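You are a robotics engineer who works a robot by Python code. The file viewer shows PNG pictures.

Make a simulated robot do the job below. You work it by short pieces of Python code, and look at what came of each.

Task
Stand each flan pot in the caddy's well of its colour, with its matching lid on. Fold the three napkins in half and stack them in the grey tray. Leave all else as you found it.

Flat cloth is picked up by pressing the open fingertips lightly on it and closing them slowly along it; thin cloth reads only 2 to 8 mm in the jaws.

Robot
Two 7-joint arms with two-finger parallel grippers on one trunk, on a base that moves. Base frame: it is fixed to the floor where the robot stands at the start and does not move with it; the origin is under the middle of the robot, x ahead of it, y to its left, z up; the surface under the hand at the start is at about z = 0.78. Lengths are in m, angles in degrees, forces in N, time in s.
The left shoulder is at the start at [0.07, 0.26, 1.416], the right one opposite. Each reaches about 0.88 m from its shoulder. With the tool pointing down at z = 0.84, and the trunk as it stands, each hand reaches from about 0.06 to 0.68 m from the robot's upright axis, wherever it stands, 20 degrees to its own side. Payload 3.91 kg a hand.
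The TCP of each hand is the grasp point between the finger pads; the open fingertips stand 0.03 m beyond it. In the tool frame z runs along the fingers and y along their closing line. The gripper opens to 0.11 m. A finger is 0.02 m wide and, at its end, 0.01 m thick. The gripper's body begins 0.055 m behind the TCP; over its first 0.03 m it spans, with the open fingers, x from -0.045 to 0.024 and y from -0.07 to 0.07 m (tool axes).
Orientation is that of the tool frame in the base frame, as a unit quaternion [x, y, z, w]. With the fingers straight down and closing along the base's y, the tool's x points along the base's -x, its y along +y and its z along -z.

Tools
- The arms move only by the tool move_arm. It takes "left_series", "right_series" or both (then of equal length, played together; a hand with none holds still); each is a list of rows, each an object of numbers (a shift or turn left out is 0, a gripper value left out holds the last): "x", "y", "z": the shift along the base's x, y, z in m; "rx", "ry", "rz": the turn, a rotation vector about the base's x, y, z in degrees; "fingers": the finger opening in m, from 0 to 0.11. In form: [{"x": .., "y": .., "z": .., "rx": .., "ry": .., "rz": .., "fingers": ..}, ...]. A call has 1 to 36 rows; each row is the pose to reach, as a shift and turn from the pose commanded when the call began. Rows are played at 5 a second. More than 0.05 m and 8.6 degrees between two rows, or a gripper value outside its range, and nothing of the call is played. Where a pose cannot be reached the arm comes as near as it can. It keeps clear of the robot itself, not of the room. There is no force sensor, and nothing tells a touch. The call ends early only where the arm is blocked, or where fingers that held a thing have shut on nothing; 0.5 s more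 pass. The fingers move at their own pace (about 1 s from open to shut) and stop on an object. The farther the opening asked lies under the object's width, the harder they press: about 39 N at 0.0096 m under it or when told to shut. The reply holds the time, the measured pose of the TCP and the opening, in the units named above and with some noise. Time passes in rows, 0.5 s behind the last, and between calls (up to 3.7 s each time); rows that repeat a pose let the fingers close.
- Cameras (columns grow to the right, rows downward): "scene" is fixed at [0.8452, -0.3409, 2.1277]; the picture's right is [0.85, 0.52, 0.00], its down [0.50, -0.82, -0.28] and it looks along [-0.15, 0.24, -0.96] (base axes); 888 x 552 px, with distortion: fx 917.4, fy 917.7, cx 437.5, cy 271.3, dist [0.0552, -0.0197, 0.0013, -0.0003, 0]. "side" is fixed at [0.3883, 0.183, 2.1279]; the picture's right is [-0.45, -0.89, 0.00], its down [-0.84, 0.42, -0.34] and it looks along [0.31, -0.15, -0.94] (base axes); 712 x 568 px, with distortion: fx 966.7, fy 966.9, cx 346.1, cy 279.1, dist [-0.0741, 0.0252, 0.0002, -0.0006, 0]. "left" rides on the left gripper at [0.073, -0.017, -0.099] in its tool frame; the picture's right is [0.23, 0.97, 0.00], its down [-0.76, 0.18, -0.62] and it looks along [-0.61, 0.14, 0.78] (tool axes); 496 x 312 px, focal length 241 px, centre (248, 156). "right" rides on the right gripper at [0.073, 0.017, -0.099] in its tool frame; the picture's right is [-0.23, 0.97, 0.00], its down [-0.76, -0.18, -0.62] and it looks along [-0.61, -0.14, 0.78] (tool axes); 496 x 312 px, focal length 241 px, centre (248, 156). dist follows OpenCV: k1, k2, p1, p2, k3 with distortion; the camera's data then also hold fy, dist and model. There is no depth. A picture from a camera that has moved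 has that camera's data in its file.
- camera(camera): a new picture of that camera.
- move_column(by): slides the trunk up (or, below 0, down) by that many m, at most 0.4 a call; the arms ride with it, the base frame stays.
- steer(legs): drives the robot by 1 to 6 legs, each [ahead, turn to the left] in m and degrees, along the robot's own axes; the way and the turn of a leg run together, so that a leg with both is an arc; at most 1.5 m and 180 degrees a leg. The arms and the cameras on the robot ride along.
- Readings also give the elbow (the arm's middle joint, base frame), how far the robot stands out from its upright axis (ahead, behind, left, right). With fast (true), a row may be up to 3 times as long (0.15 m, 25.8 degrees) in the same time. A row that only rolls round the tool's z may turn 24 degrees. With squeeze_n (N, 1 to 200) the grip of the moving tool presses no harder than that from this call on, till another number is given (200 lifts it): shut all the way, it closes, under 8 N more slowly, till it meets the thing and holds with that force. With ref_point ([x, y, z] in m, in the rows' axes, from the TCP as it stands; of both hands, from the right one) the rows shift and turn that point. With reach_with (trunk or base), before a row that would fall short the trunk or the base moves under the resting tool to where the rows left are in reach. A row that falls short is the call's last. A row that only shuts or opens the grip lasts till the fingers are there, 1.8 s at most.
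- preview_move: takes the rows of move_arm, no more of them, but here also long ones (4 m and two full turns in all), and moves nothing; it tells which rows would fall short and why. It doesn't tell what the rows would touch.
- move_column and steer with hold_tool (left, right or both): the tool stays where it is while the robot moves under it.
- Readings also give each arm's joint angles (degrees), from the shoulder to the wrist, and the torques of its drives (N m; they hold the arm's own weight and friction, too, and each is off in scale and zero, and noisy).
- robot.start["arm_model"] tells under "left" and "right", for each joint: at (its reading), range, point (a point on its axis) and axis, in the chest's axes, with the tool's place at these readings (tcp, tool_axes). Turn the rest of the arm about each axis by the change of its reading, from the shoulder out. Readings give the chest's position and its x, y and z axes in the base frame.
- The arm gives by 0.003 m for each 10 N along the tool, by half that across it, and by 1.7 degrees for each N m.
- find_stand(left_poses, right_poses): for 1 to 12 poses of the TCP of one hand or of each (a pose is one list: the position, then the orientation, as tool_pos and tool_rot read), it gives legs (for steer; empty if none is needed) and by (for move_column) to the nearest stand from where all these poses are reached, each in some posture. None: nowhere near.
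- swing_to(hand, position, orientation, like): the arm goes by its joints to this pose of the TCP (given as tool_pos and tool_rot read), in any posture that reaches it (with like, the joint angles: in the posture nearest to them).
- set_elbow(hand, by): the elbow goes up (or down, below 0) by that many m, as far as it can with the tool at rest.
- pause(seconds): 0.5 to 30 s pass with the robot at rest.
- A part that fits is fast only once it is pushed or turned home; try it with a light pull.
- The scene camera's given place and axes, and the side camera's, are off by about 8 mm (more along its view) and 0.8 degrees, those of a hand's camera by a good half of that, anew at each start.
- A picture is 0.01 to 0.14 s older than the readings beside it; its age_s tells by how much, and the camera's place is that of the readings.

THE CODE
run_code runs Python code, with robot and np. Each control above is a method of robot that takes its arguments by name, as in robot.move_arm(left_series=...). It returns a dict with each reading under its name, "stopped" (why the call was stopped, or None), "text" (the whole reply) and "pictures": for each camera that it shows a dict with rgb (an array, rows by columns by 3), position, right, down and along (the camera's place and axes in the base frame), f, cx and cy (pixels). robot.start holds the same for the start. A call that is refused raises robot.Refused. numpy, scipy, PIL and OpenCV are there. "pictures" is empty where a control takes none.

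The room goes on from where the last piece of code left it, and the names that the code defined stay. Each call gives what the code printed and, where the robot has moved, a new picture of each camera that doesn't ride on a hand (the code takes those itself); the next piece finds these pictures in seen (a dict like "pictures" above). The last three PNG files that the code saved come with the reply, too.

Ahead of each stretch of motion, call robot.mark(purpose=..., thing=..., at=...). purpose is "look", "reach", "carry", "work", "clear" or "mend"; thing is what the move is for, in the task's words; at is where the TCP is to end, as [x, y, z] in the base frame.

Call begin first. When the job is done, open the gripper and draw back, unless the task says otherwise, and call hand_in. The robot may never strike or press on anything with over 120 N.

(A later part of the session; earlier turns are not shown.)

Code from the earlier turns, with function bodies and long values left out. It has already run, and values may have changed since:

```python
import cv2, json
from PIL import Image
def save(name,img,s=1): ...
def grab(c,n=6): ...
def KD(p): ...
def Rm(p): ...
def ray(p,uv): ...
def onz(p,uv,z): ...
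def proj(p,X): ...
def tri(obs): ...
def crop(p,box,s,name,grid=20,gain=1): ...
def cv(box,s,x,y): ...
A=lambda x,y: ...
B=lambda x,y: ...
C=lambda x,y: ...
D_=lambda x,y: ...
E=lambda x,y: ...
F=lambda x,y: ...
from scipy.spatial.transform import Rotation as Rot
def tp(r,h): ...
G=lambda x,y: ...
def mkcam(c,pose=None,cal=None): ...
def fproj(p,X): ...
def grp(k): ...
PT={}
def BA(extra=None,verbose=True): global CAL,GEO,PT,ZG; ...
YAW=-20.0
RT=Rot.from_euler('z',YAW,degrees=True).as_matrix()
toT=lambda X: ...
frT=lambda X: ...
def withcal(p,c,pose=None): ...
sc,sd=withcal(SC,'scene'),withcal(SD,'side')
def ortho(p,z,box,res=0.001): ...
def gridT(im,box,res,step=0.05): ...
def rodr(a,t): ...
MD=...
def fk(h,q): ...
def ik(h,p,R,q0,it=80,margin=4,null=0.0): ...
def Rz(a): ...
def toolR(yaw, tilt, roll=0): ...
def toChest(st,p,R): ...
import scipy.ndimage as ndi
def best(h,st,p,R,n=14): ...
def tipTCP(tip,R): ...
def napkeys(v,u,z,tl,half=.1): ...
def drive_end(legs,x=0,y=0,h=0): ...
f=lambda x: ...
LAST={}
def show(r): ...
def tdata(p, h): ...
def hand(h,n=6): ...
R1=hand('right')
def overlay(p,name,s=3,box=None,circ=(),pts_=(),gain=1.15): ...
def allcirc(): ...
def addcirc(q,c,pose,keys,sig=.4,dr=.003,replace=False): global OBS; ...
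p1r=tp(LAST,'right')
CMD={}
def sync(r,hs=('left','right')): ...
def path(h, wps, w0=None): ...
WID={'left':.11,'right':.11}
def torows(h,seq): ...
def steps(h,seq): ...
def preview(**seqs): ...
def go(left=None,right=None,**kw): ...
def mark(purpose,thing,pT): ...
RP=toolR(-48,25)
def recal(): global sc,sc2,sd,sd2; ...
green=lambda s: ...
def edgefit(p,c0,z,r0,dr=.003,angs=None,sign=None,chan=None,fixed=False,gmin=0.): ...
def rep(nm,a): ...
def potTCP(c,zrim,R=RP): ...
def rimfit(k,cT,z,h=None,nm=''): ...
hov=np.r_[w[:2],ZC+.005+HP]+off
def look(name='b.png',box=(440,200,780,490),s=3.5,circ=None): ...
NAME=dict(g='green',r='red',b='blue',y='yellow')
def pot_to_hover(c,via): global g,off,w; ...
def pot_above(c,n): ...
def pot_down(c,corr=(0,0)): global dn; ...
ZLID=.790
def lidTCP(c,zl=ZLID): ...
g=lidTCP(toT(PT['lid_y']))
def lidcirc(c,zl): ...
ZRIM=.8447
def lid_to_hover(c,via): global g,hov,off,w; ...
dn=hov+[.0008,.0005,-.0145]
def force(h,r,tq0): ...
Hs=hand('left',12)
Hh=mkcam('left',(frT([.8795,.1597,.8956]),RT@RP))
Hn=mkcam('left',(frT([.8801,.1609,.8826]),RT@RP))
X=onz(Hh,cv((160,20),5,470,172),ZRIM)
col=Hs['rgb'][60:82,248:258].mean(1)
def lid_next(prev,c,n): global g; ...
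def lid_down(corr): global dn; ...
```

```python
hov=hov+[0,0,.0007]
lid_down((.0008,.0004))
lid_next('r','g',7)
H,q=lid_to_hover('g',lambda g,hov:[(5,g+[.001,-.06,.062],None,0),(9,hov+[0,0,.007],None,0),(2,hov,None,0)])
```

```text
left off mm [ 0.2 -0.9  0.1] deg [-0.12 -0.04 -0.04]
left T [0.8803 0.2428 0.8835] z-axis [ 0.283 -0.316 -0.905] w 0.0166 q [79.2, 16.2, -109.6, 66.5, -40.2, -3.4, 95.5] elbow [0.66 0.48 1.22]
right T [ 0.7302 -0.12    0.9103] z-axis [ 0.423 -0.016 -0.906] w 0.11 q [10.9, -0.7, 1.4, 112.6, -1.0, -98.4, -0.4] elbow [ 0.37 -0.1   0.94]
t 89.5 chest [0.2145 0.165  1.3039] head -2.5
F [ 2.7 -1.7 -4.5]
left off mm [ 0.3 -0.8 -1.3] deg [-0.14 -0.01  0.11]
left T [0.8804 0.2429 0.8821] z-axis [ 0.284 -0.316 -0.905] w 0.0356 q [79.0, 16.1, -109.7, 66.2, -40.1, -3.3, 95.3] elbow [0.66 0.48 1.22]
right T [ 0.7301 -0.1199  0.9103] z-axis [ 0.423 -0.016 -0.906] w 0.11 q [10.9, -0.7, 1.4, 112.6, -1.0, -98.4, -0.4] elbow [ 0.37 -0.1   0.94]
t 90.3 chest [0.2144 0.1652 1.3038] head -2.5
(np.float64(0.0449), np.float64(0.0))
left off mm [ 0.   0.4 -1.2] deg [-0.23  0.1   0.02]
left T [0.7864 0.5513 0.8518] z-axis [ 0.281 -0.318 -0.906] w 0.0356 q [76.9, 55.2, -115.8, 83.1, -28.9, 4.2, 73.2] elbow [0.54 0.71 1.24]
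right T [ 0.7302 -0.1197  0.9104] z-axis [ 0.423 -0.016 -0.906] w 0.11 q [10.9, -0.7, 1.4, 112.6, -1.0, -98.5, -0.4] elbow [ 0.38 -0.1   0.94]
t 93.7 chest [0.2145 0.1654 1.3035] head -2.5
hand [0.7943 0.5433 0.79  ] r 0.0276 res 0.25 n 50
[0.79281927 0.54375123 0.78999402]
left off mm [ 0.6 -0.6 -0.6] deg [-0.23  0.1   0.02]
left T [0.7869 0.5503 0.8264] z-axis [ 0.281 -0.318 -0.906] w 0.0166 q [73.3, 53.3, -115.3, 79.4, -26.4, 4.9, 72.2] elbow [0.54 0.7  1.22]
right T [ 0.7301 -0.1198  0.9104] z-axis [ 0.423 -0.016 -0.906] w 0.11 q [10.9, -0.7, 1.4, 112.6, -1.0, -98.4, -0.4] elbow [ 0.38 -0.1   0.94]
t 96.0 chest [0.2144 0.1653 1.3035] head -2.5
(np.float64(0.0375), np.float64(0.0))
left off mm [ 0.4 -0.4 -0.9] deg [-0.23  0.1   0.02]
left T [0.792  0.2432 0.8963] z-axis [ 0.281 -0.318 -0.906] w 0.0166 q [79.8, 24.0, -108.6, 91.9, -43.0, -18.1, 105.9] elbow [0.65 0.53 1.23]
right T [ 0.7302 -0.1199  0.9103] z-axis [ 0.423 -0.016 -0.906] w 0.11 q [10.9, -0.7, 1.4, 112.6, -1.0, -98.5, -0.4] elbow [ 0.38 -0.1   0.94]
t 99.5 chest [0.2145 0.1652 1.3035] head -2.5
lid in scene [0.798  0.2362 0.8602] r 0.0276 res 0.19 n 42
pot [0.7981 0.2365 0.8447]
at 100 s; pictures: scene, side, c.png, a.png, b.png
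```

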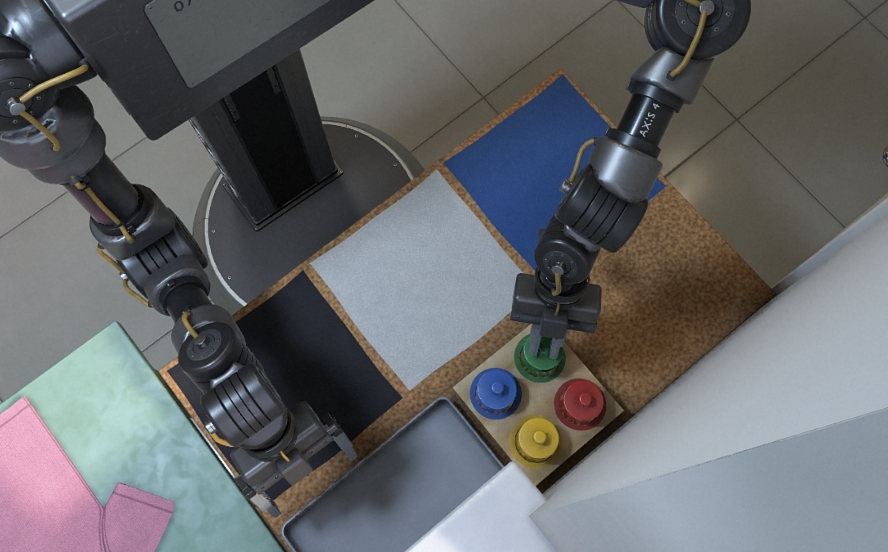

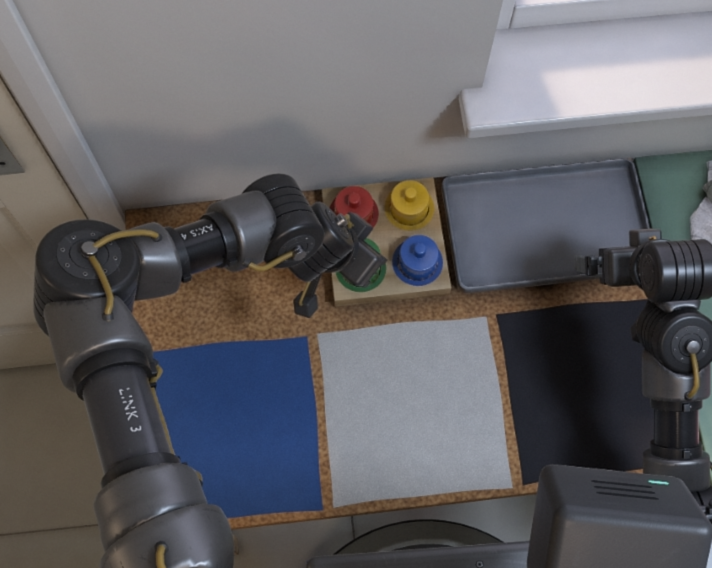

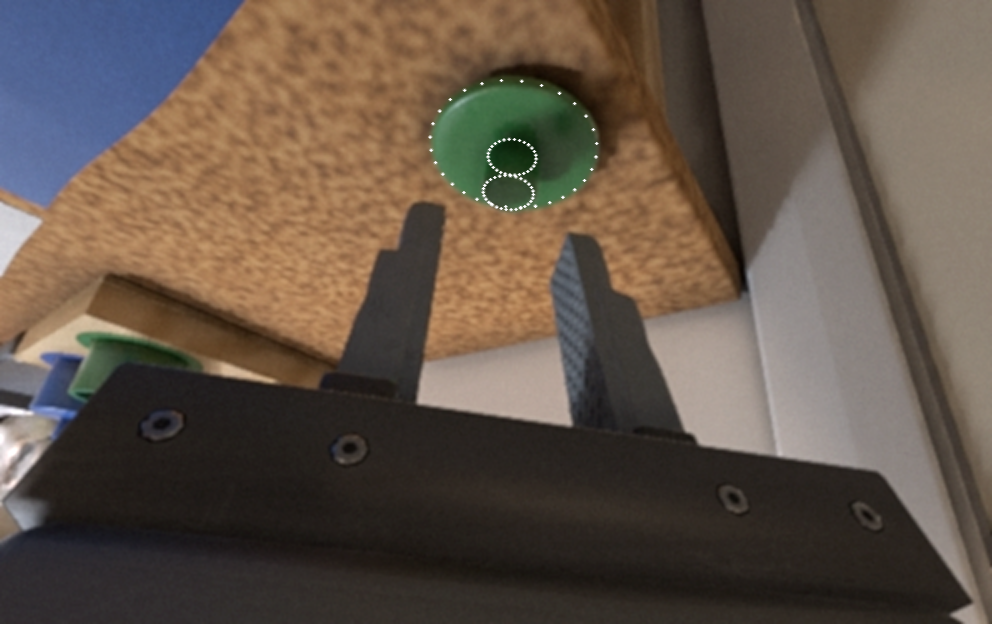

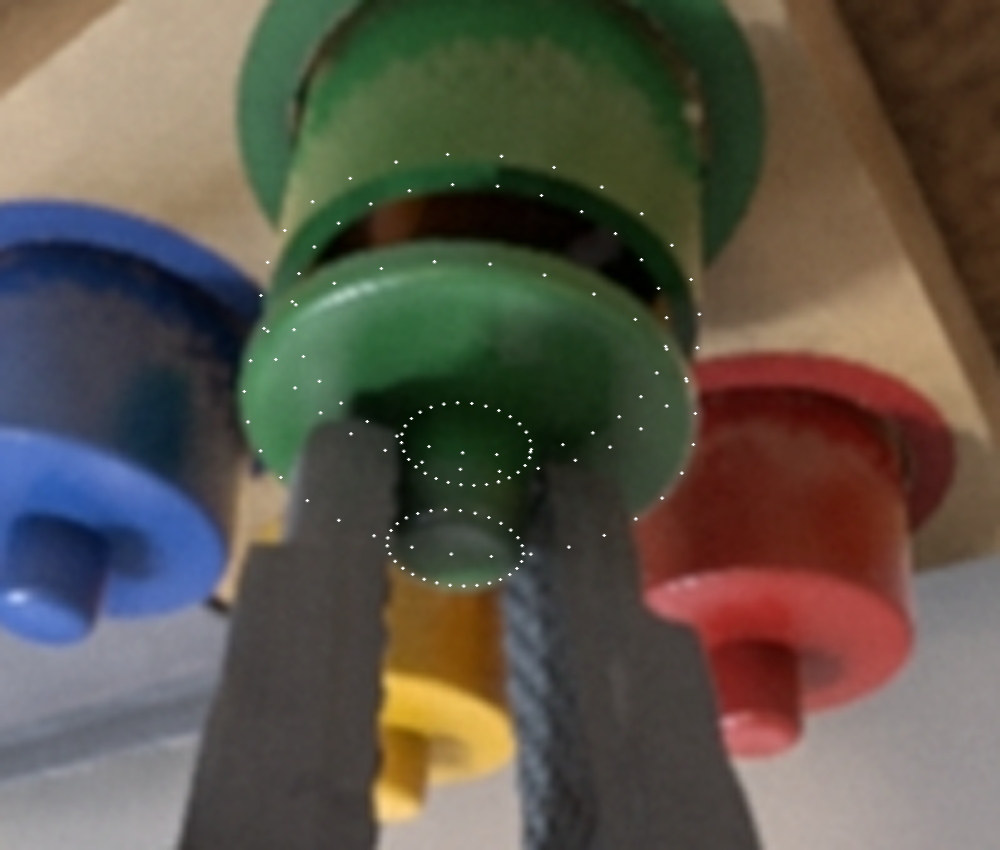

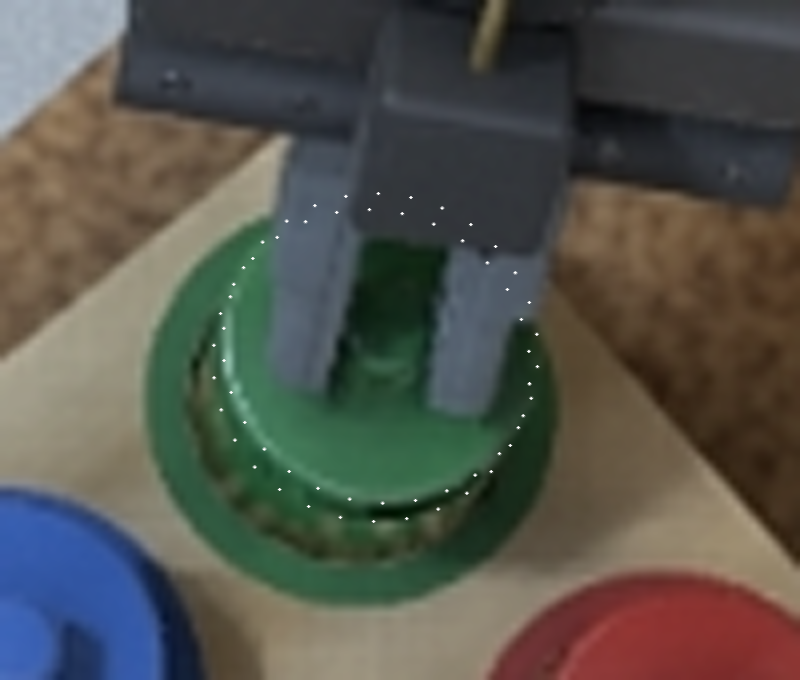

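```python
lid_down((.0001,.0003))
H=hand('left'); crop(H,(130,0,400,200),4,'a.png',grid=0,gain=1.4)
mark('clear','green lid',dn+[0,0,.03]); go([(dn,RP,.036)])
```

```text
left off mm [ 1.1 -0.7  0.6] deg [-0.23  0.1   0.02]
left T [0.7928 0.2433 0.8833] z-axis [ 0.281 -0.318 -0.906] w 0.0166 q [78.9, 23.4, -109.9, 90.3, -41.0, -18.0, 104.8] elbow [0.65 0.53 1.22]
right T [ 0.7301 -0.1199  0.9103] z-axis [ 0.423 -0.016 -0.906] w 0.11 q [10.8, -0.7, 1.4, 112.5, -1.0, -98.4, -0.4] elbow [ 0.37 -0.1   0.94]
t 100.5 chest [0.2145 0.1652 1.304 ] head -2.5
F [ 0.2 -0.1 -2.7]
left off mm [ 0.9 -0.5 -1. ] deg [-0.23  0.1   0.02]
left T [0.7926 0.2435 0.8817] z-axis [ 0.281 -0.318 -0.906] w 0.0356 q [78.7, 23.4, -109.9, 90.1, -40.8, -18.0, 104.6] elbow [0.65 0.53 1.22]
right T [ 0.7301 -0.1199  0.9102] z-axis [ 0.423 -0.016 -0.906] w 0.11 q [10.8, -0.7, 1.4, 112.5, -1.0, -98.4, -0.4] elbow [ 0.37 -0.1   0.94]
t 101.1 chest [0.2146 0.1653 1.304 ] head -2.5
at 101 s; pictures: scene, side, a.png
```

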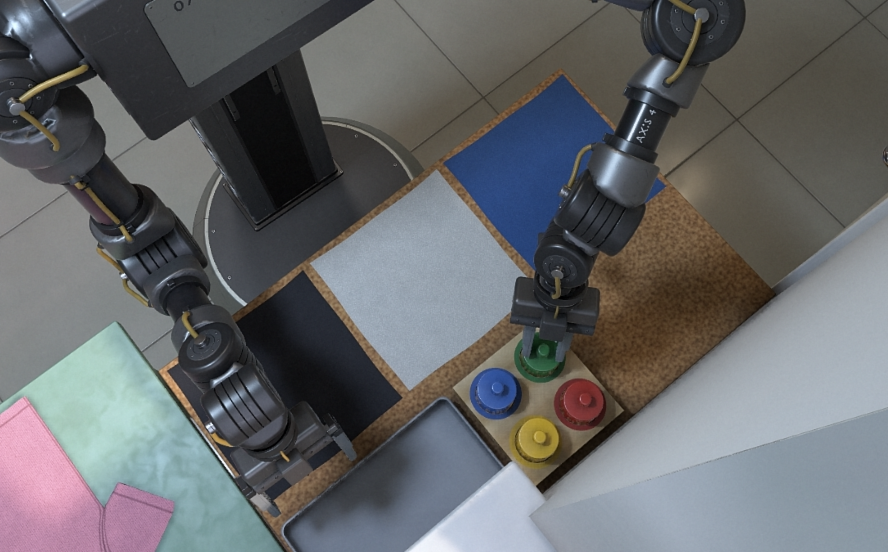

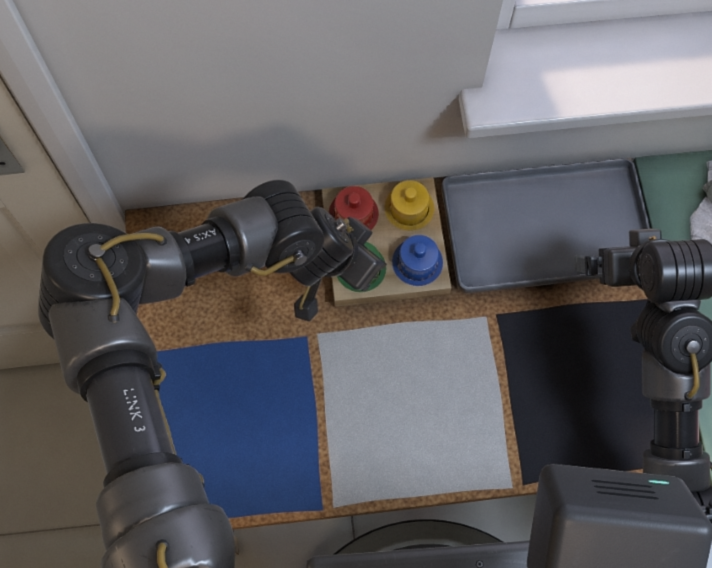

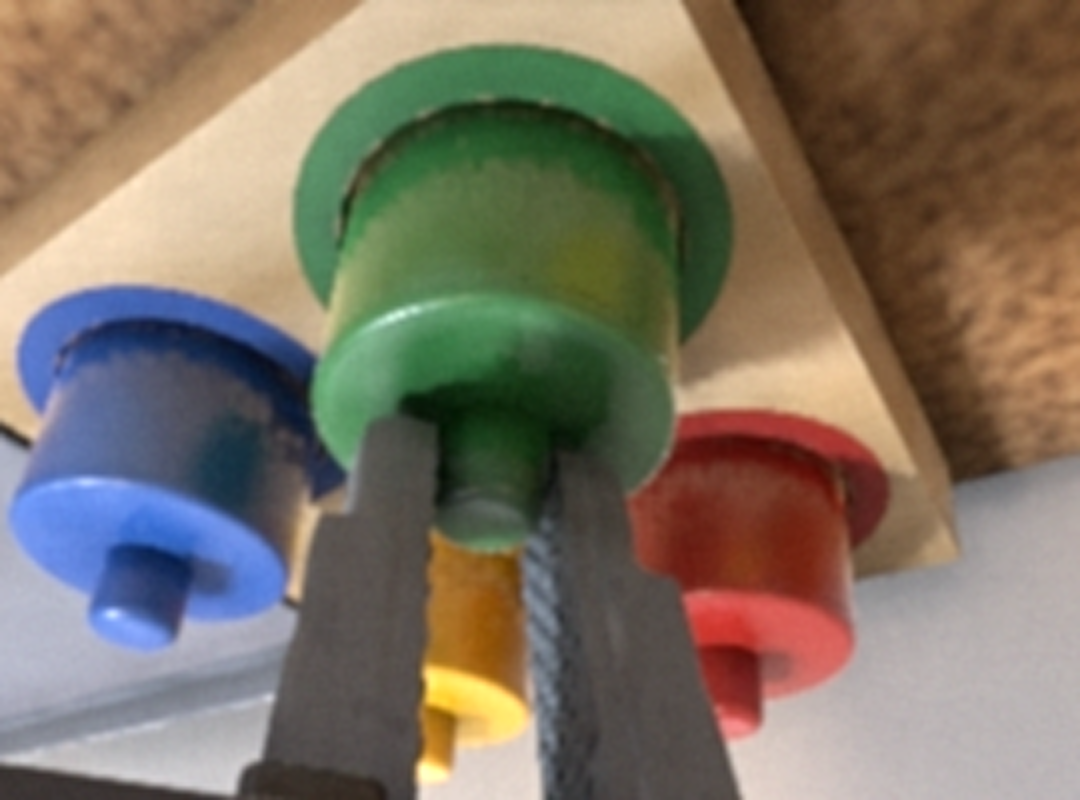

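```python
recal()
ZN=ZG['nap']
def outline(p,z,vr,ur,res=.0005):
    box=(vr[0],vr[1],ur[0],ur[1]); return ortho(p,z,box,res).astype(np.float32),box,res
def edge1(prof,xs):
    g=np.linalg.norm(np.gradient(ndi.gaussian_filter1d(prof,1.5,axis=0),axis=0),axis=1); i=np.argmax(g); return xs[i]
def vedge(p,z,u,v0,v1,half=.006):
    im,box,res=outline(p,z,(v0,v1),(u-half,u+half)); return edge1(im.mean(1),np.arange(v1,v0,-res)[:len(im)])
def uedge(p,z,v,u0,u1,half=.006):
    im,box,res=outline(p,z,(v-half,v+half),(u0,u1)); return edge1(im.mean(0),np.arange(u1,u0,-res)[:im.shape[1]])
for nm,uc in(('blue',.447),('white',.184),('black',-.079)):
    print(nm,'sides',[round(uedge(sc,ZN,vv,uc+s*.125-.007,uc+s*.125+.007),4) for s in(1,-1) for vv in(.589,.69)])
    print('  near',[round(vedge(sc,ZN,uc+d,.457,.475),4) for d in(.115,.095,.05,0,-.05,-.095,-.115)])
    print('  far ',[round(vedge(sc,ZN,uc+d,.703,.727),4) for d in(.115,.095,.05,0,-.05,-.095,-.115)])
box=(.72,.97,-.24,.13)
R1.update(mkcam('right',p1r))
for z,nm in((.802,'a.png'),(.782,'b.png')):
    Image.fromarray(np.hstack([gridT(ortho(p,z,box,.0005),box,.0005,.02) for p in(sd,R1)])).save(nm)
def sweep(h,st,p,R,q0):
    # all postures along the elbow's swivel from q0
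    pc,Rc=toChest(st,p,R); m=MD[h]; q,e=ik(h,pc,Rc,q0,margin=0)
    if e>1e-3: return []
    out=[q]
    for sg in(1,-1):
        qq=q.copy(); prev=None
        for i in range(40):
            t,Rr,P,Ax=fk(h,qq); J=np.r_[np.cross(Ax,t-P).T,.25*Ax.T]; n=np.linalg.svd(J)[2][-1]
            n=n*(np.sign(n@prev) if prev is not None else sg*np.sign(n[2])); prev=n
            qn=qq+8*n
            if (qn<m['rng'][:,0]).any() or (qn>m['rng'][:,1]).any(): break
            qq,e=ik(h,pc,Rc,qn,it=5,margin=0); out.append(qq)
    return out
def marg(h,q): m=MD[h]['rng']; return np.minimum(q-m[:,0],m[:,1]-q).min()
QO=np.array([60,45,-100,105,-50,-35,40.])
def bestq(h,st,p,R):
    o=sweep(h,st,p,R,QO)
    return max(o,key=lambda q:marg(h,q)) if o else None
HALF=.095
sets={'blue':napkeys(.589,.447,.778,0,HALF)+napkeys(.60,.447,.915,15,HALF),'white':napkeys(.589,.184,.778,0,HALF)+napkeys(.60,.184,.915,15,HALF),'black':napkeys(.589,-.079,.778,0,HALF)+napkeys(.6,-.079,.915,15,HALF),
      'tray':napkeys(.905,-.054,.89,50,HALF)+napkeys(.805,-.054,.798,45,HALF)}
for z in(1.304,1.36,1.42):
    print(z)
    for nm,hs in(('blue',(15,25,35)),('white',(-12,-7,-2.5)),('black',(-35,-25,-15)),('tray',(-25,-15,-8,-2.5))):
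        def f(hh,hd):
            qs=[bestq(h,(.2145,.165,hd,z),p,R) for h,p,R in sets[nm] if h==hh]
            return -1 if any(q is None for q in qs) else round(min(marg(hh,q) for q in qs))
        print('  ',nm,{hd:[f(hh,hd) for hh in('left','right')] for hd in hs})
```

```text
blue sides [np.float64(0.5735), np.float64(0.5715), np.float64(0.3215), np.float64(0.3235)]
  near [np.float64(0.464), np.float64(0.4655), np.float64(0.466), np.float64(0.4655), np.float64(0.4655), np.float64(0.463), np.float64(0.462)]
  far  [np.float64(0.7135), np.float64(0.7135), np.float64(0.715), np.float64(0.717), np.float64(0.714), np.float64(0.712), np.float64(0.7125)]
white sides [np.float64(0.31), np.float64(0.3085), np.float64(0.058), np.float64(0.0595)]
  near [np.float64(0.4645), np.float64(0.466), np.float64(0.467), np.float64(0.4655), np.float64(0.466), np.float64(0.4635), np.float64(0.4625)]
  far  [np.float64(0.7145), np.float64(0.7145), np.float64(0.716), np.float64(0.7175), np.float64(0.7145), np.float64(0.7125), np.float64(0.713)]
black sides [np.float64(0.0455), np.float64(0.044), np.float64(-0.206), np.float64(-0.204)]
  near [np.float64(0.4655), np.float64(0.467), np.float64(0.4595), np.float64(0.47), np.float64(0.467), np.float64(0.4645), np.float64(0.463)]
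  far  [np.float64(0.715), np.float64(0.715), np.float64(0.716), np.float64(0.718), np.float64(0.715), np.float64(0.713), np.float64(0.7135)]
1.304
   blue {15: [22, 3], 25: [27, 10], 35: [26, 16]}
   white {-12: [3, 14], -7: [7, 17], -2.5: [11, 18]}
   black {-35: [14, 25], -25: [12, 26], -15: [6, 20]}
   tray {-25: [32, 30], -15: [29, 46], -8: [20, 55], -2.5: [12, 50]}
1.36
   blue {15: [29, 4], 25: [29, 10], 35: [26, 16]}
   white {-12: [10, 16], -7: [14, 17], -2.5: [16, 18]}
   black {-35: [16, 24], -25: [12, 28], -15: [6, 27]}
   tray {-25: [37, 26], -15: [26, 43], -8: [17, 53], -2.5: [8, 61]}
1.42
   blue {15: [35, 5], 25: [33, 11], 35: [24, 17]}
   white {-12: [14, 17], -7: [18, 19], -2.5: [19, 18]}
   black {-35: [15, 23], -25: [14, 31], -15: [8, 32]}
   tray {-25: [32, 11], -15: [19, 37], -8: [8, 48], -2.5: [-1, 56]}
at 101 s; pictures: a.png, b.png
```

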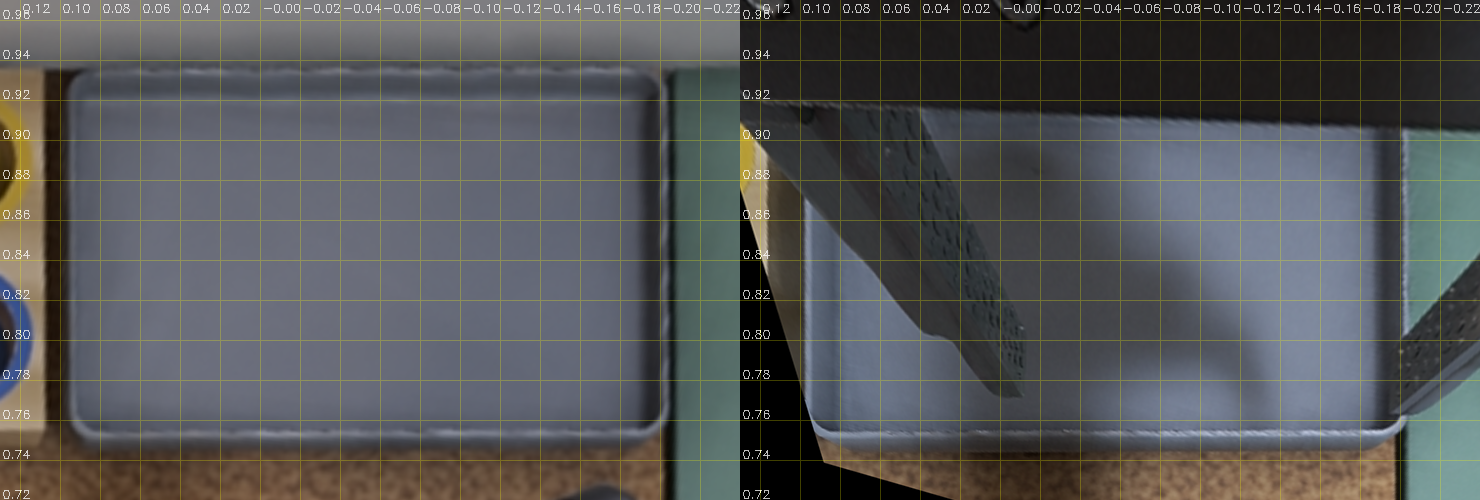

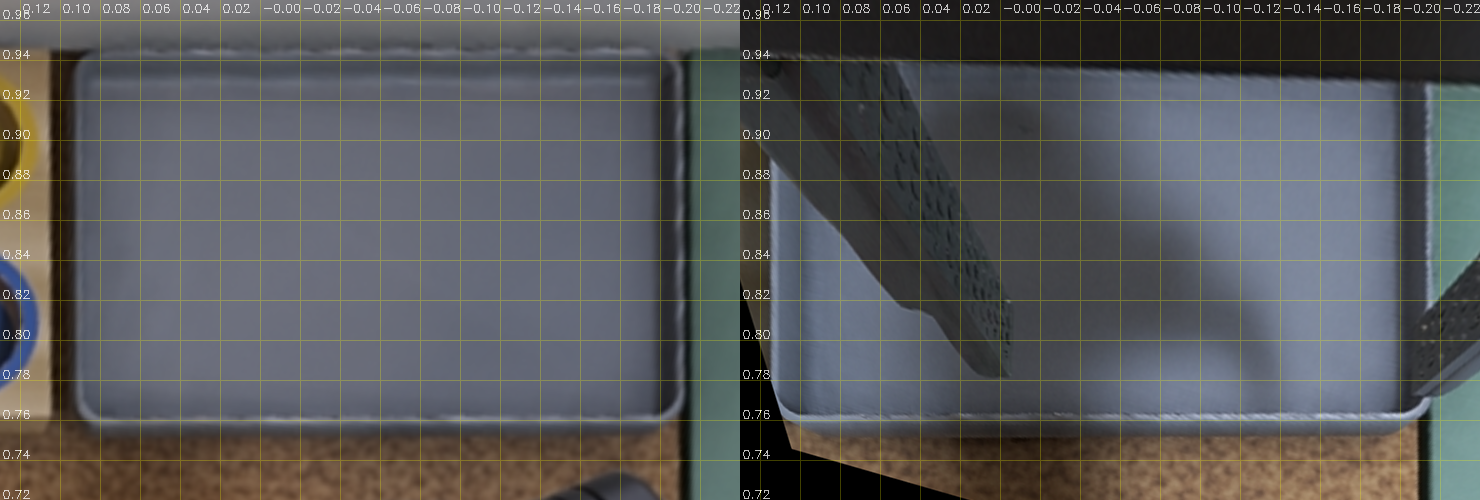

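```python
mark('clear','green lid',dn+[0,0,.08])
r=robot.move_column(by=0.085); show(r); sync(r)
mark('reach','blue napkin',(.589,.542,.81))
r=robot.steer(legs=[[0,34.5]]); show(r); sync(r)
SG={'left':1,'right':-1}
def napose(h,v,u,z,tl=0,half=HALF,yaw=0):
    R=toolR(yaw,tl,90*SG[h]); return tipTCP(np.array([v,u,z])+Rz(yaw)@[0,half*SG[h],0],R),R
def two(wps,half=HALF):
    # wps: (rows, tip v, centre u, tip z, tilt, fingers)
    return {h:path(h,[(n,*napose(h,v,u,z,tl,half),w) for n,v,u,z,tl,w in wps]) for h in SG}
s=two([(14,.589,.447,.82,0,.046),(4,.589,.447,.778,0,None),(8,.60,.447,.915,10,None)])
pv=preview(**s)
for h in SG:
    st=(*toT(r['chest position'])[:2],r['robot x, y, heading'][2]-YAW,r['chest position'][2])
    for zz in(.778,.915):
        o=sweep(h,st,*napose(h,.589,.447,zz),QO); o.sort(key=lambda q:q[2])
        print(h,zz); print(np.array(o[::3]).round())
```

```text
left T [0.7923 0.2432 0.9661] z-axis [ 0.281 -0.318 -0.906] w 0.0356 q [78.8, 23.3, -110.4, 90.2, -40.4, -18.0, 104.8] elbow [0.65 0.53 1.31]
right T [ 0.7304 -0.1197  0.9944] z-axis [ 0.423 -0.016 -0.906] w 0.11 q [10.7, -0.6, 1.2, 112.4, -0.8, -98.1, -0.5] elbow [ 0.37 -0.1   1.02]
t 102.8 chest [0.2149 0.1653 1.3897] head -2.5
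left T [0.6497 0.5533 0.9669] z-axis [ 0.41  -0.103 -0.906] w 0.0356 q [78.8, 23.3, -110.2, 90.1, -40.8, -18.1, 104.8] elbow [0.37 0.71 1.31]
right T [0.8014 0.2177 0.9949] z-axis [ 0.358  0.225 -0.906] w 0.11 q [10.7, -0.6, 1.2, 112.5, -0.7, -98.2, -0.6] elbow [0.49 0.04 1.02]
t 105.5 chest [0.2149 0.1651 1.3897] head 31.5
steps {'left': (np.float64(0.0251), np.float64(8.5)), 'right': (np.float64(0.0298), np.float64(6.7))}
right hand would fall short: row 6, 7, 8, 9, 10, 11, 12, 13, 14, 22, 23, 24, 25, 26 (row 6: the arm would meet the robot's body; short by 0.028 m and 6.0 degrees; another posture of the arm reaches the last pose; with reach_with the robot looks for a place from which the rows are in reach)
left 0.778
[[  74.    0. -143.   63.  -36.    5.   43.]
 [  69.    4. -127.   61.  -47.   -1.   31.]
 [  63.    7. -111.   58.  -55.  -10.   21.]
 [  57.    9.  -95.   55.  -62.  -20.   10.]
 [  51.    9.  -78.   52.  -67.  -32.    1.]
 [  45.    9.  -61.   51.  -70.  -44.   -9.]
 [  39.    7.  -45.   51.  -70.  -57.  -20.]
 [  34.    4.  -31.   53.  -66.  -69.  -32.]
 [  28.    1.  -20.   57.  -57.  -78.  -48.]
 [  19.   -8.  -17.   66.   20.  -86. -123.]
 [  19.   -7.  -17.   67.   14.  -87. -117.]
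 [  19.   -6.  -16.   67.    2.  -87. -107.]
 [  22.  -13.  -15.   60.   48.  -82. -150.]
 [  20.   -4.  -14.   66.  -15.  -87.  -91.]
 [  21.   -3.  -14.   65.  -27.  -86.  -81.]
 [  24.  -16.  -11.   57.   57.  -78. -161.]]
left 0.915
[[  95.    2. -145.   89.  -35.    6.   56.]
 [  89.    8. -131.   87.  -49.    1.   48.]
 [  82.   13. -115.   84.  -62.   -5.   40.]
 [  74.   15. -100.   81.  -74.  -14.   34.]]
right 0.778
[[  74.  -11. -145.   77.  -36.   -5.  125.]
 [  68.   -4. -131.   75.  -48.  -12.  114.]
 [  62.    0. -115.   73.  -58.  -20.  104.]
 [  54.    3.  -99.   70.  -66.  -30.   95.]
 [  46.    4.  -83.   68.  -72.  -41.   86.]
 [  39.    4.  -67.   66.  -77.  -52.   77.]
 [  31.    1.  -51.   65.  -80.  -65.   67.]
 [  11.  -10.  -39.   75.   48.  -89.  -66.]
 [  12.  -12.  -39.   72.   59.  -88.  -77.]
 [  10.   -8.  -38.   78.   30.  -90.  -50.]
 [  12.  -15.  -36.   69.   68.  -85.  -88.]
 [  12.  -17.  -34.   68.   72.  -83.  -94.]
 [   9.   -6.  -32.   80.   -0.  -91.  -25.]
 [  10.   -6.  -30.   79.  -13.  -91.  -15.]
 [  10.   -6.  -28.   79.  -25.  -91.   -5.]
 [  17.   -5.  -26.   71.  -64.  -87.   32.]
 [  16.   -5.  -25.   72.  -60.  -88.   26.]]
right 0.915
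[[  98.  -13. -147.  101.  -31.   -2.  140.]
 [  91.   -5. -134.   99.  -47.   -6.  134.]
 [  83.    1. -120.   98.  -61.  -11.  128.]
 [  74.    4. -105.   95.  -75.  -18.  122.]]
at 105 s; pictures: scene, side
```

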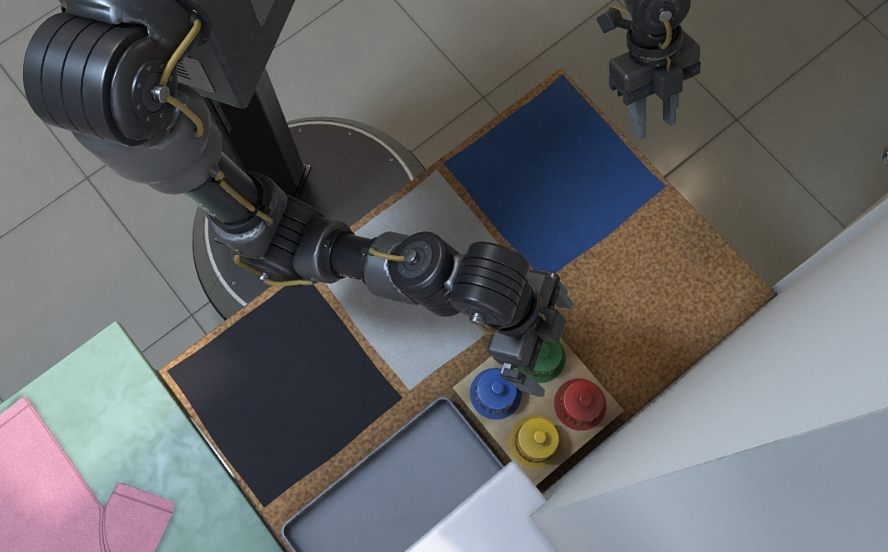

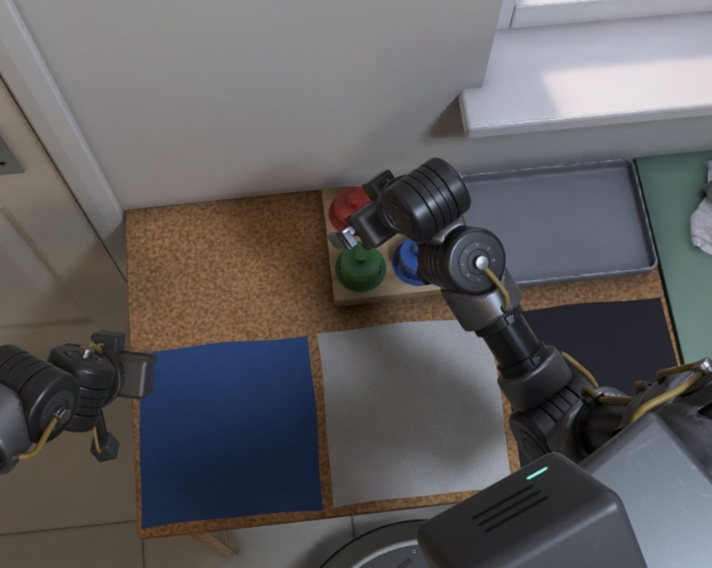

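```python
def stand(r=None):
    r=r or LAST; return (*toT(r['chest position'])[:2],r['robot x, y, heading'][2]-YAW,r['chest position'][2])
def fkT(h,q,st):
    t,R,P,Ax=fk(h,q); Rb=Rz(st[2]); o=np.array([st[0],st[1],st[3]]); return Rb@t+o,Rb@R,P@Rb.T+o
st=stand(); q0=np.array(LAST['right_joint angles'])
for zz in(.86,.91):
    pT,R_=napose('right',.589,.447,zz)
    q1,e=ik('right',*toChest(st,pT,R_),[78,1,-120,92,-60,-12,122]); print(q1.round(),e)
    for a in np.linspace(0,1,9):
        t,R,P=fkT('right',q0+(q1-q0)*a,st); print(round(a,2),'tip',(t+.03*R[:,2]).round(3),'z',R[:,2].round(2),'cam',(t+R@[.073,.017,-.099]).round(3),'elbow',P[3].round(2))
```

```text
[  76.    0. -121.   89.  -58.  -14.  121.] 2.9153751751158486e-06
0.0 tip [0.812 0.223 0.968] z [ 0.36  0.22 -0.91] cam [0.7   0.174 1.054] elbow [0.49 0.04 1.02]
0.12 tip [0.811 0.363 1.039] z [ 0.49  0.42 -0.76] cam [0.694 0.285 1.09 ] elbow [0.53 0.07 1.04]
0.25 tip [0.756 0.484 1.102] z [ 0.48  0.64 -0.6 ] cam [0.653 0.378 1.121] elbow [0.57 0.1  1.06]
0.38 tip [0.663 0.571 1.134] z [ 0.33  0.81 -0.48] cam [0.589 0.441 1.133] elbow [0.6  0.12 1.09]
0.5 tip [0.56  0.61  1.121] z [ 0.11  0.88 -0.47] cam [0.522 0.466 1.118] elbow [0.63 0.15 1.12]
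0.62 tip [0.481 0.6   1.062] z [-0.1   0.81 -0.58] cam [0.477 0.452 1.078] elbow [0.65 0.16 1.16]
0.75 tip [0.455 0.546 0.978] z [-0.2   0.62 -0.76] cam [0.471 0.407 1.031] elbow [0.67 0.18 1.2 ]
0.88 tip [0.494 0.459 0.9  ] z [-0.16  0.33 -0.93] cam [0.507 0.345 0.996] elbow [0.69 0.19 1.24]
1.0 tip [0.589 0.352 0.86 ] z [ 0.  0. -1.] cam [0.572 0.279 0.989] elbow [0.71 0.19 1.28]
[  81.    1. -118.   97.  -63.  -12.  126.] 5.545321443950073e-06
0.0 tip [0.812 0.223 0.968] z [ 0.36  0.22 -0.91] cam [0.7   0.174 1.054] elbow [0.49 0.04 1.02]
0.12 tip [0.816 0.363 1.052] z [ 0.51  0.44 -0.74] cam [0.698 0.286 1.099] elbow [0.54 0.07 1.04]
0.25 tip [0.763 0.485 1.129] z [ 0.5   0.67 -0.55] cam [0.659 0.379 1.14 ] elbow [0.58 0.1  1.07]
0.38 tip [0.668 0.571 1.173] z [ 0.34  0.85 -0.41] cam [0.595 0.442 1.161] elbow [0.61 0.13 1.1 ]
0.5 tip [0.56  0.61  1.166] z [ 0.09  0.91 -0.4 ] cam [0.527 0.465 1.152] elbow [0.64 0.15 1.14]
0.62 tip [0.478 0.6   1.11 ] z [-0.13  0.84 -0.52] cam [0.481 0.451 1.116] elbow [0.66 0.17 1.18]
0.75 tip [0.452 0.546 1.025] z [-0.23  0.64 -0.73] cam [0.475 0.406 1.072] elbow [0.69 0.18 1.22]
0.88 tip [0.493 0.459 0.947] z [-0.18  0.35 -0.92] cam [0.51  0.344 1.041] elbow [0.7  0.19 1.27]
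1.0 tip [0.589 0.352 0.91 ] z [ 0.  0. -1.] cam [0.572 0.279 1.039] elbow [0.72 0.19 1.32]
at 105 s; pictures: none, as the robot has not moved
```

```python
o=sweep('right',st,*CMD['right'],q0); o.sort(key=lambda q:fkT('right',q,st)[2][3][2])
for q in o[::3]+[o[-1]]: print(q.round(),fkT('right',q,st)[2][3].round(2))
```

```text
[ 11.  -1.   1. 112.  -1. -98.  -1.] [0.49 0.04 1.02]
[ 11.   3.  -5. 112.  12. -98.  -7.] [0.51 0.02 1.02]
[ 12.  -6.  10. 112. -20. -98.   8.] [0.48 0.06 1.03]
[ 13.   8. -14. 112.  32. -99. -16.] [0.53 0.   1.03]
[ 14. -11.  20. 111. -40. -99.  17.] [0.48 0.09 1.03]
[  16.   13.  -24.  111.   51. -100.  -25.] [ 0.56 -0.01  1.04]
[  18.  -16.   30.  110.  -59. -101.   26.] [0.48 0.13 1.05]
[  20.   18.  -34.  109.   70. -103.  -33.] [ 0.59 -0.03  1.06]
[  23.  -20.   41.  108.  -77. -104.   33.] [0.49 0.16 1.07]
[  25.  -22.   45.  107.  -83. -105.   35.] [0.5  0.17 1.07]
at 105 s; pictures: none, as the robot has not moved
```

```python
pT,R_=napose('right',.60,.415,.92)
q1,e=ik('right',*toChest(st,pT,R_),[81,3,-118,97,-63,-12,126]); print(q1.round(),e)
mark('reach','blue napkin',napose('right',.589,.447,.778)[0])
try:
    r=robot.swing_to(hand='right',position=frT(pT).tolist(),orientation=Rot.from_matrix(RT@R_).as_quat().tolist(),like=q1.round(1).tolist()); show(r); sync(r); print(r['text'])
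except robot.Refused as ex: print('refused',ex)
```

```text
[  82.    6. -118.  103.  -63.  -14.  127.] 3.4246856855130238e-06
left T [0.6495 0.5536 0.9669] z-axis [ 0.41  -0.103 -0.906] w 0.0356 q [78.8, 23.2, -110.2, 90.1, -40.8, -18.1, 104.9] elbow [0.37 0.71 1.31]
right T [0.6001 0.3202 0.95  ] z-axis [ 0.  0. -1.] w 0.11 q [81.9, 6.6, -117.6, 103.4, -63.9, -14.2, 126.8] elbow [0.74 0.16 1.32]
t 109.2 chest [0.2146 0.1656 1.3896] head 31.5
t: 109.2
left_tool_pos: [0.7997, 0.2981, 0.9669]
left_tool_rot: [0.284, 0.934, -0.064, 0.207]
left_gripper_width: 0.0356
left_joint angles: [78.8, 23.2, -110.2, 90.1, -40.8, -18.1, 104.9]
left_joint torques: [22.98, -0.4, 8.26, -0.34, 0.72, -0.1, 0.26]
left_elbow: [0.593, 0.541, 1.309]
right_tool_pos: [0.6734, 0.0957, 0.95]
right_tool_rot: [-0.576, 0.818, 0.0, 0.0]
right_gripper_width: 0.11
right_joint angles: [81.9, 6.6, -117.6, 103.4, -63.9, -14.2, 126.8]
right_joint torques: [22.8, -1.41, 5.4, 2.0, 0.11, 0.14, -0.09]
right_elbow: [0.748, -0.099, 1.322]
trunk travel left (down, up): [-0.9, 0.04]
robot x, y, heading: [0.2564, 0.0787, 11.5]
stands out: [0.61, 0.28, 0.46, 0.35]
chest position: [0.2583, 0.0822, 1.3896]
chest axes: [[0.9795, 0.2014, -0.0001], [-0.2014, 0.9795, -0.0002], [0.0001, 0.0002, 1.0]]
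at 109 s; pictures: scene, side
```

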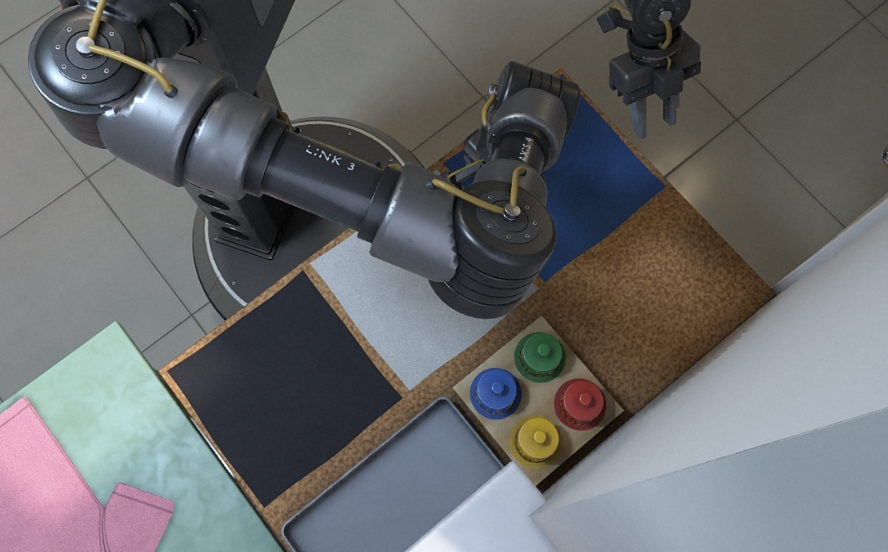

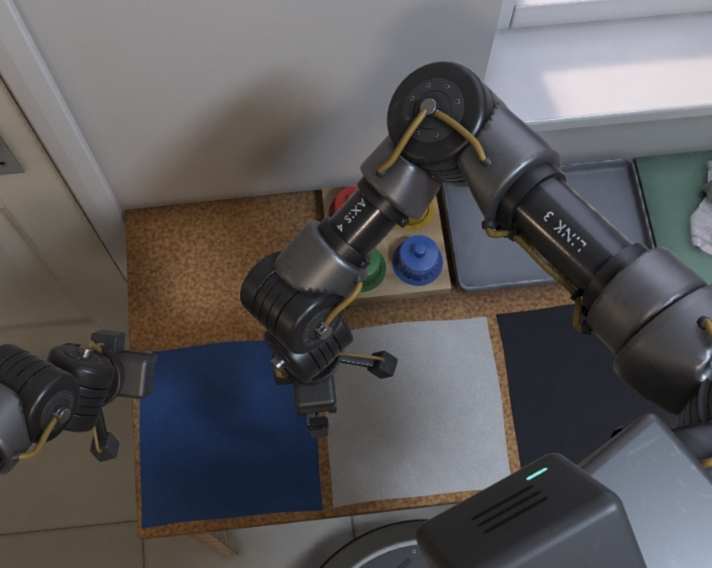

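```python
print(CMD,WID)
VM={'left':.5895,'right':.5877}; UB=.4475
def two(wps,half=HALF,dv=None):
    dv=dv or {'left':0,'right':0}
    return {h:path(h,[(n,*napose(h,v+dv[h],u,z,tl,half),w) for n,v,u,z,tl,w in wps]) for h in SG}
DV={'left':.0009,'right':-.0009}
s=two([(15,.5886,UB,.805,0,.046),(4,.5886,UB,.778,0,None),(10,.60,UB,.915,10,None)],dv=DV)
pv=preview(**s)
if 'short' not in pv['text']:
    mark('reach','blue napkin',napose('left',.589,UB,.778)[0])
    s={h:s[h][:15] for h in s}; r=go(**s)
    TQ0={h:np.array(r[h+'_joint torques']) for h in SG}
    HL,HR=hand('left'),hand('right')
    corn=[PT[k] for k in PT if grp(k)=='nap']
    overlay(HL,'a.png',2,pts_=corn+[frT([.589,.5735,ZN]),frT([.589,.3215,ZN])]); overlay(HR,'b.png',2,pts_=corn+[frT([.589,.5735,ZN]),frT([.589,.3215,ZN])])
```

```text
{'left': [array([0.64951598, 0.55363588, 0.9669    ]), array([[-0.8799602 ,  0.23939495,  0.41031707],
       [ 0.21610637,  0.97092026, -0.103014  ],
       [-0.42304619, -0.00197608, -0.90610596]])], 'right': [array([0.60005768, 0.32024495, 0.95      ]), array([[ 0.00528971, -0.99998601,  0.        ],
       [-0.99998601, -0.00528971,  0.        ],
       [ 0.        ,  0.        , -1.        ]])]} {'left': 0.036, 'right': 0.11}
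steps {'left': (np.float64(0.0202), np.float64(7.9)), 'right': (np.float64(0.0202), np.float64(1.5))}
every row is in reach
left off mm [-0.3 -0.2 -0. ] deg [-0.  -0.  -0.2]
right off mm [-0.6  0.3 -0.2] deg [-0.23 -0.12 -0.11]
left T [0.5892 0.5423 0.835 ] z-axis [ 0.  0. -1.] w 0.0448 q [71.5, 6.4, -124.2, 66.1, -49.9, -3.5, 32.3] elbow [0.43 0.62 1.25]
right T [0.5871 0.3528 0.8348] z-axis [ 0.002 -0.004 -1.   ] w 0.046 q [68.4, -1.0, -122.3, 79.4, -55.2, -15.7, 113.6] elbow [0.69 0.19 1.24]
t 112.9 chest [0.2145 0.1656 1.3903] head 31.5
at 113 s; pictures: scene, side, a.png, b.png
```

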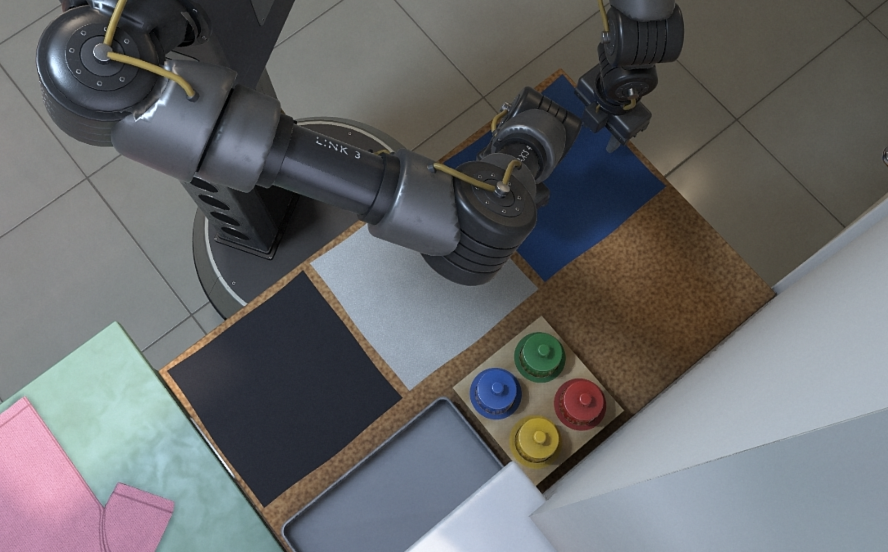

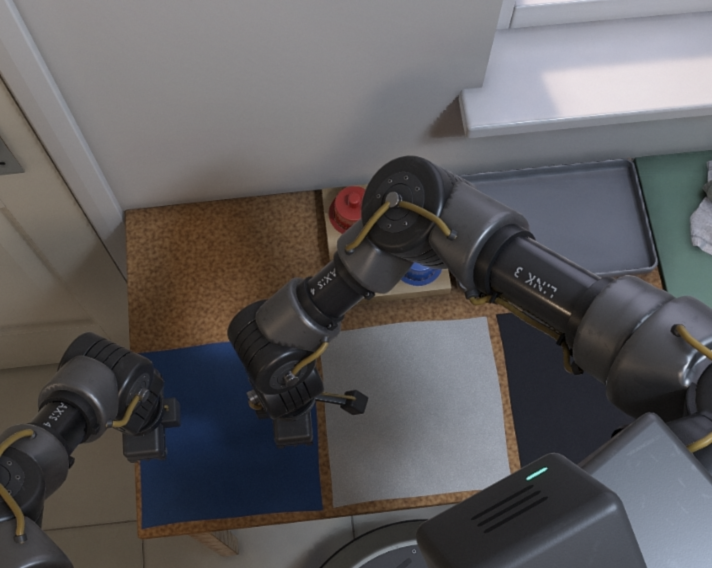

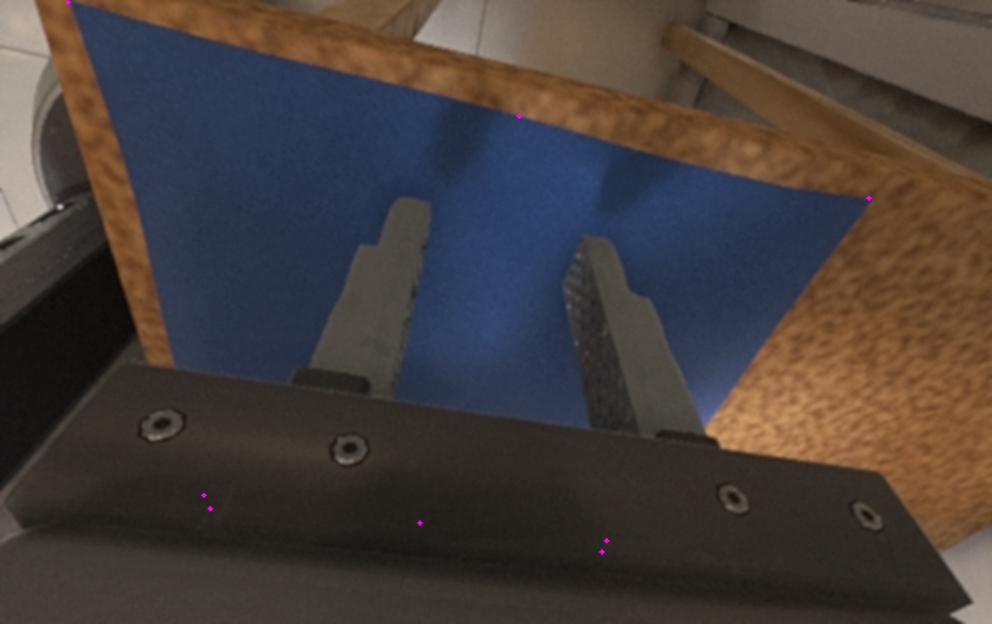

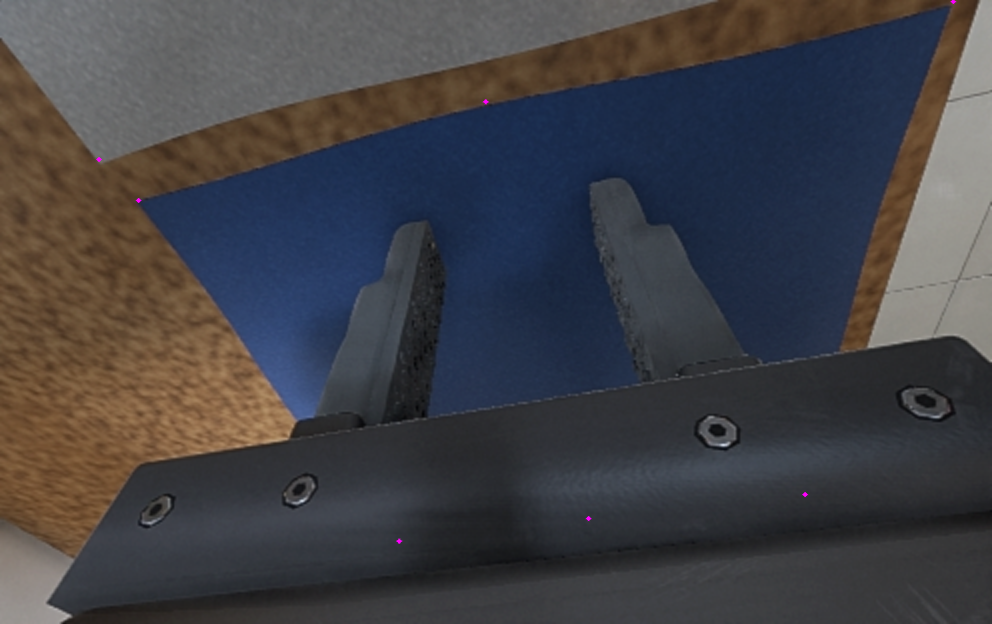

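```python
r=go(**two([(5,.5886,UB,.7780,0,None)],dv=DV))
for h in SG: print(h,force(h,r,TQ0[h]),TQ0[h],r[h+'_joint torques'])
def pair(name,box=(60,0,440,220),s=2.5,gain=1.5):
    ims=[]
    for h in('left','right'):
        q=hand(h,4); x0,y0,x1,y1=box
        ims.append(cv2.resize(np.clip(q['rgb'][y0:y1,x0:x1]*float(gain),0,255).astype(np.uint8),None,fx=s,fy=s,interpolation=cv2.INTER_CUBIC))
    Image.fromarray(np.vstack(ims)).save(name)
pair('a.png')
```

```text
left off mm [-0.4 -0.2  3.3] deg [ 0.09 -0.07 -0.2 ]
right off mm [ 0.3 -0.2  3. ] deg [-0.23 -0.12 -0.11]
left T [0.5891 0.5423 0.8113] z-axis [ 0.001  0.002 -1.   ] w 0.0446 q [67.4, 5.5, -121.7, 59.9, -50.2, -4.2, 27.6] elbow [0.43 0.61 1.23]
right T [0.588  0.3523 0.811 ] z-axis [ 0.002 -0.004 -1.   ] w 0.0458 q [66.4, -2.2, -124.7, 74.7, -52.2, -14.6, 111.1] elbow [0.68 0.19 1.22]
t 114.3 chest [0.2134 0.1645 1.3891] head 31.5
left [ 0.5 -0.1 -7.8] [23.18 -1.45  5.69 -1.42 -0.06 -0.12  0.31] [19.91, -0.91, 4.58, -1.48, 0.09, -0.22, 0.25]
right [-0.4  0.6 -8.5] [ 2.118e+01 -2.280e+00  5.770e+00  1.690e+00  2.000e-02 -3.000e-02
 -3.000e-02] [18.29, -2.3, 3.66, 1.56, 0.44, 0.23, 0.03]
at 114 s; pictures: scene, side, a.png
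```

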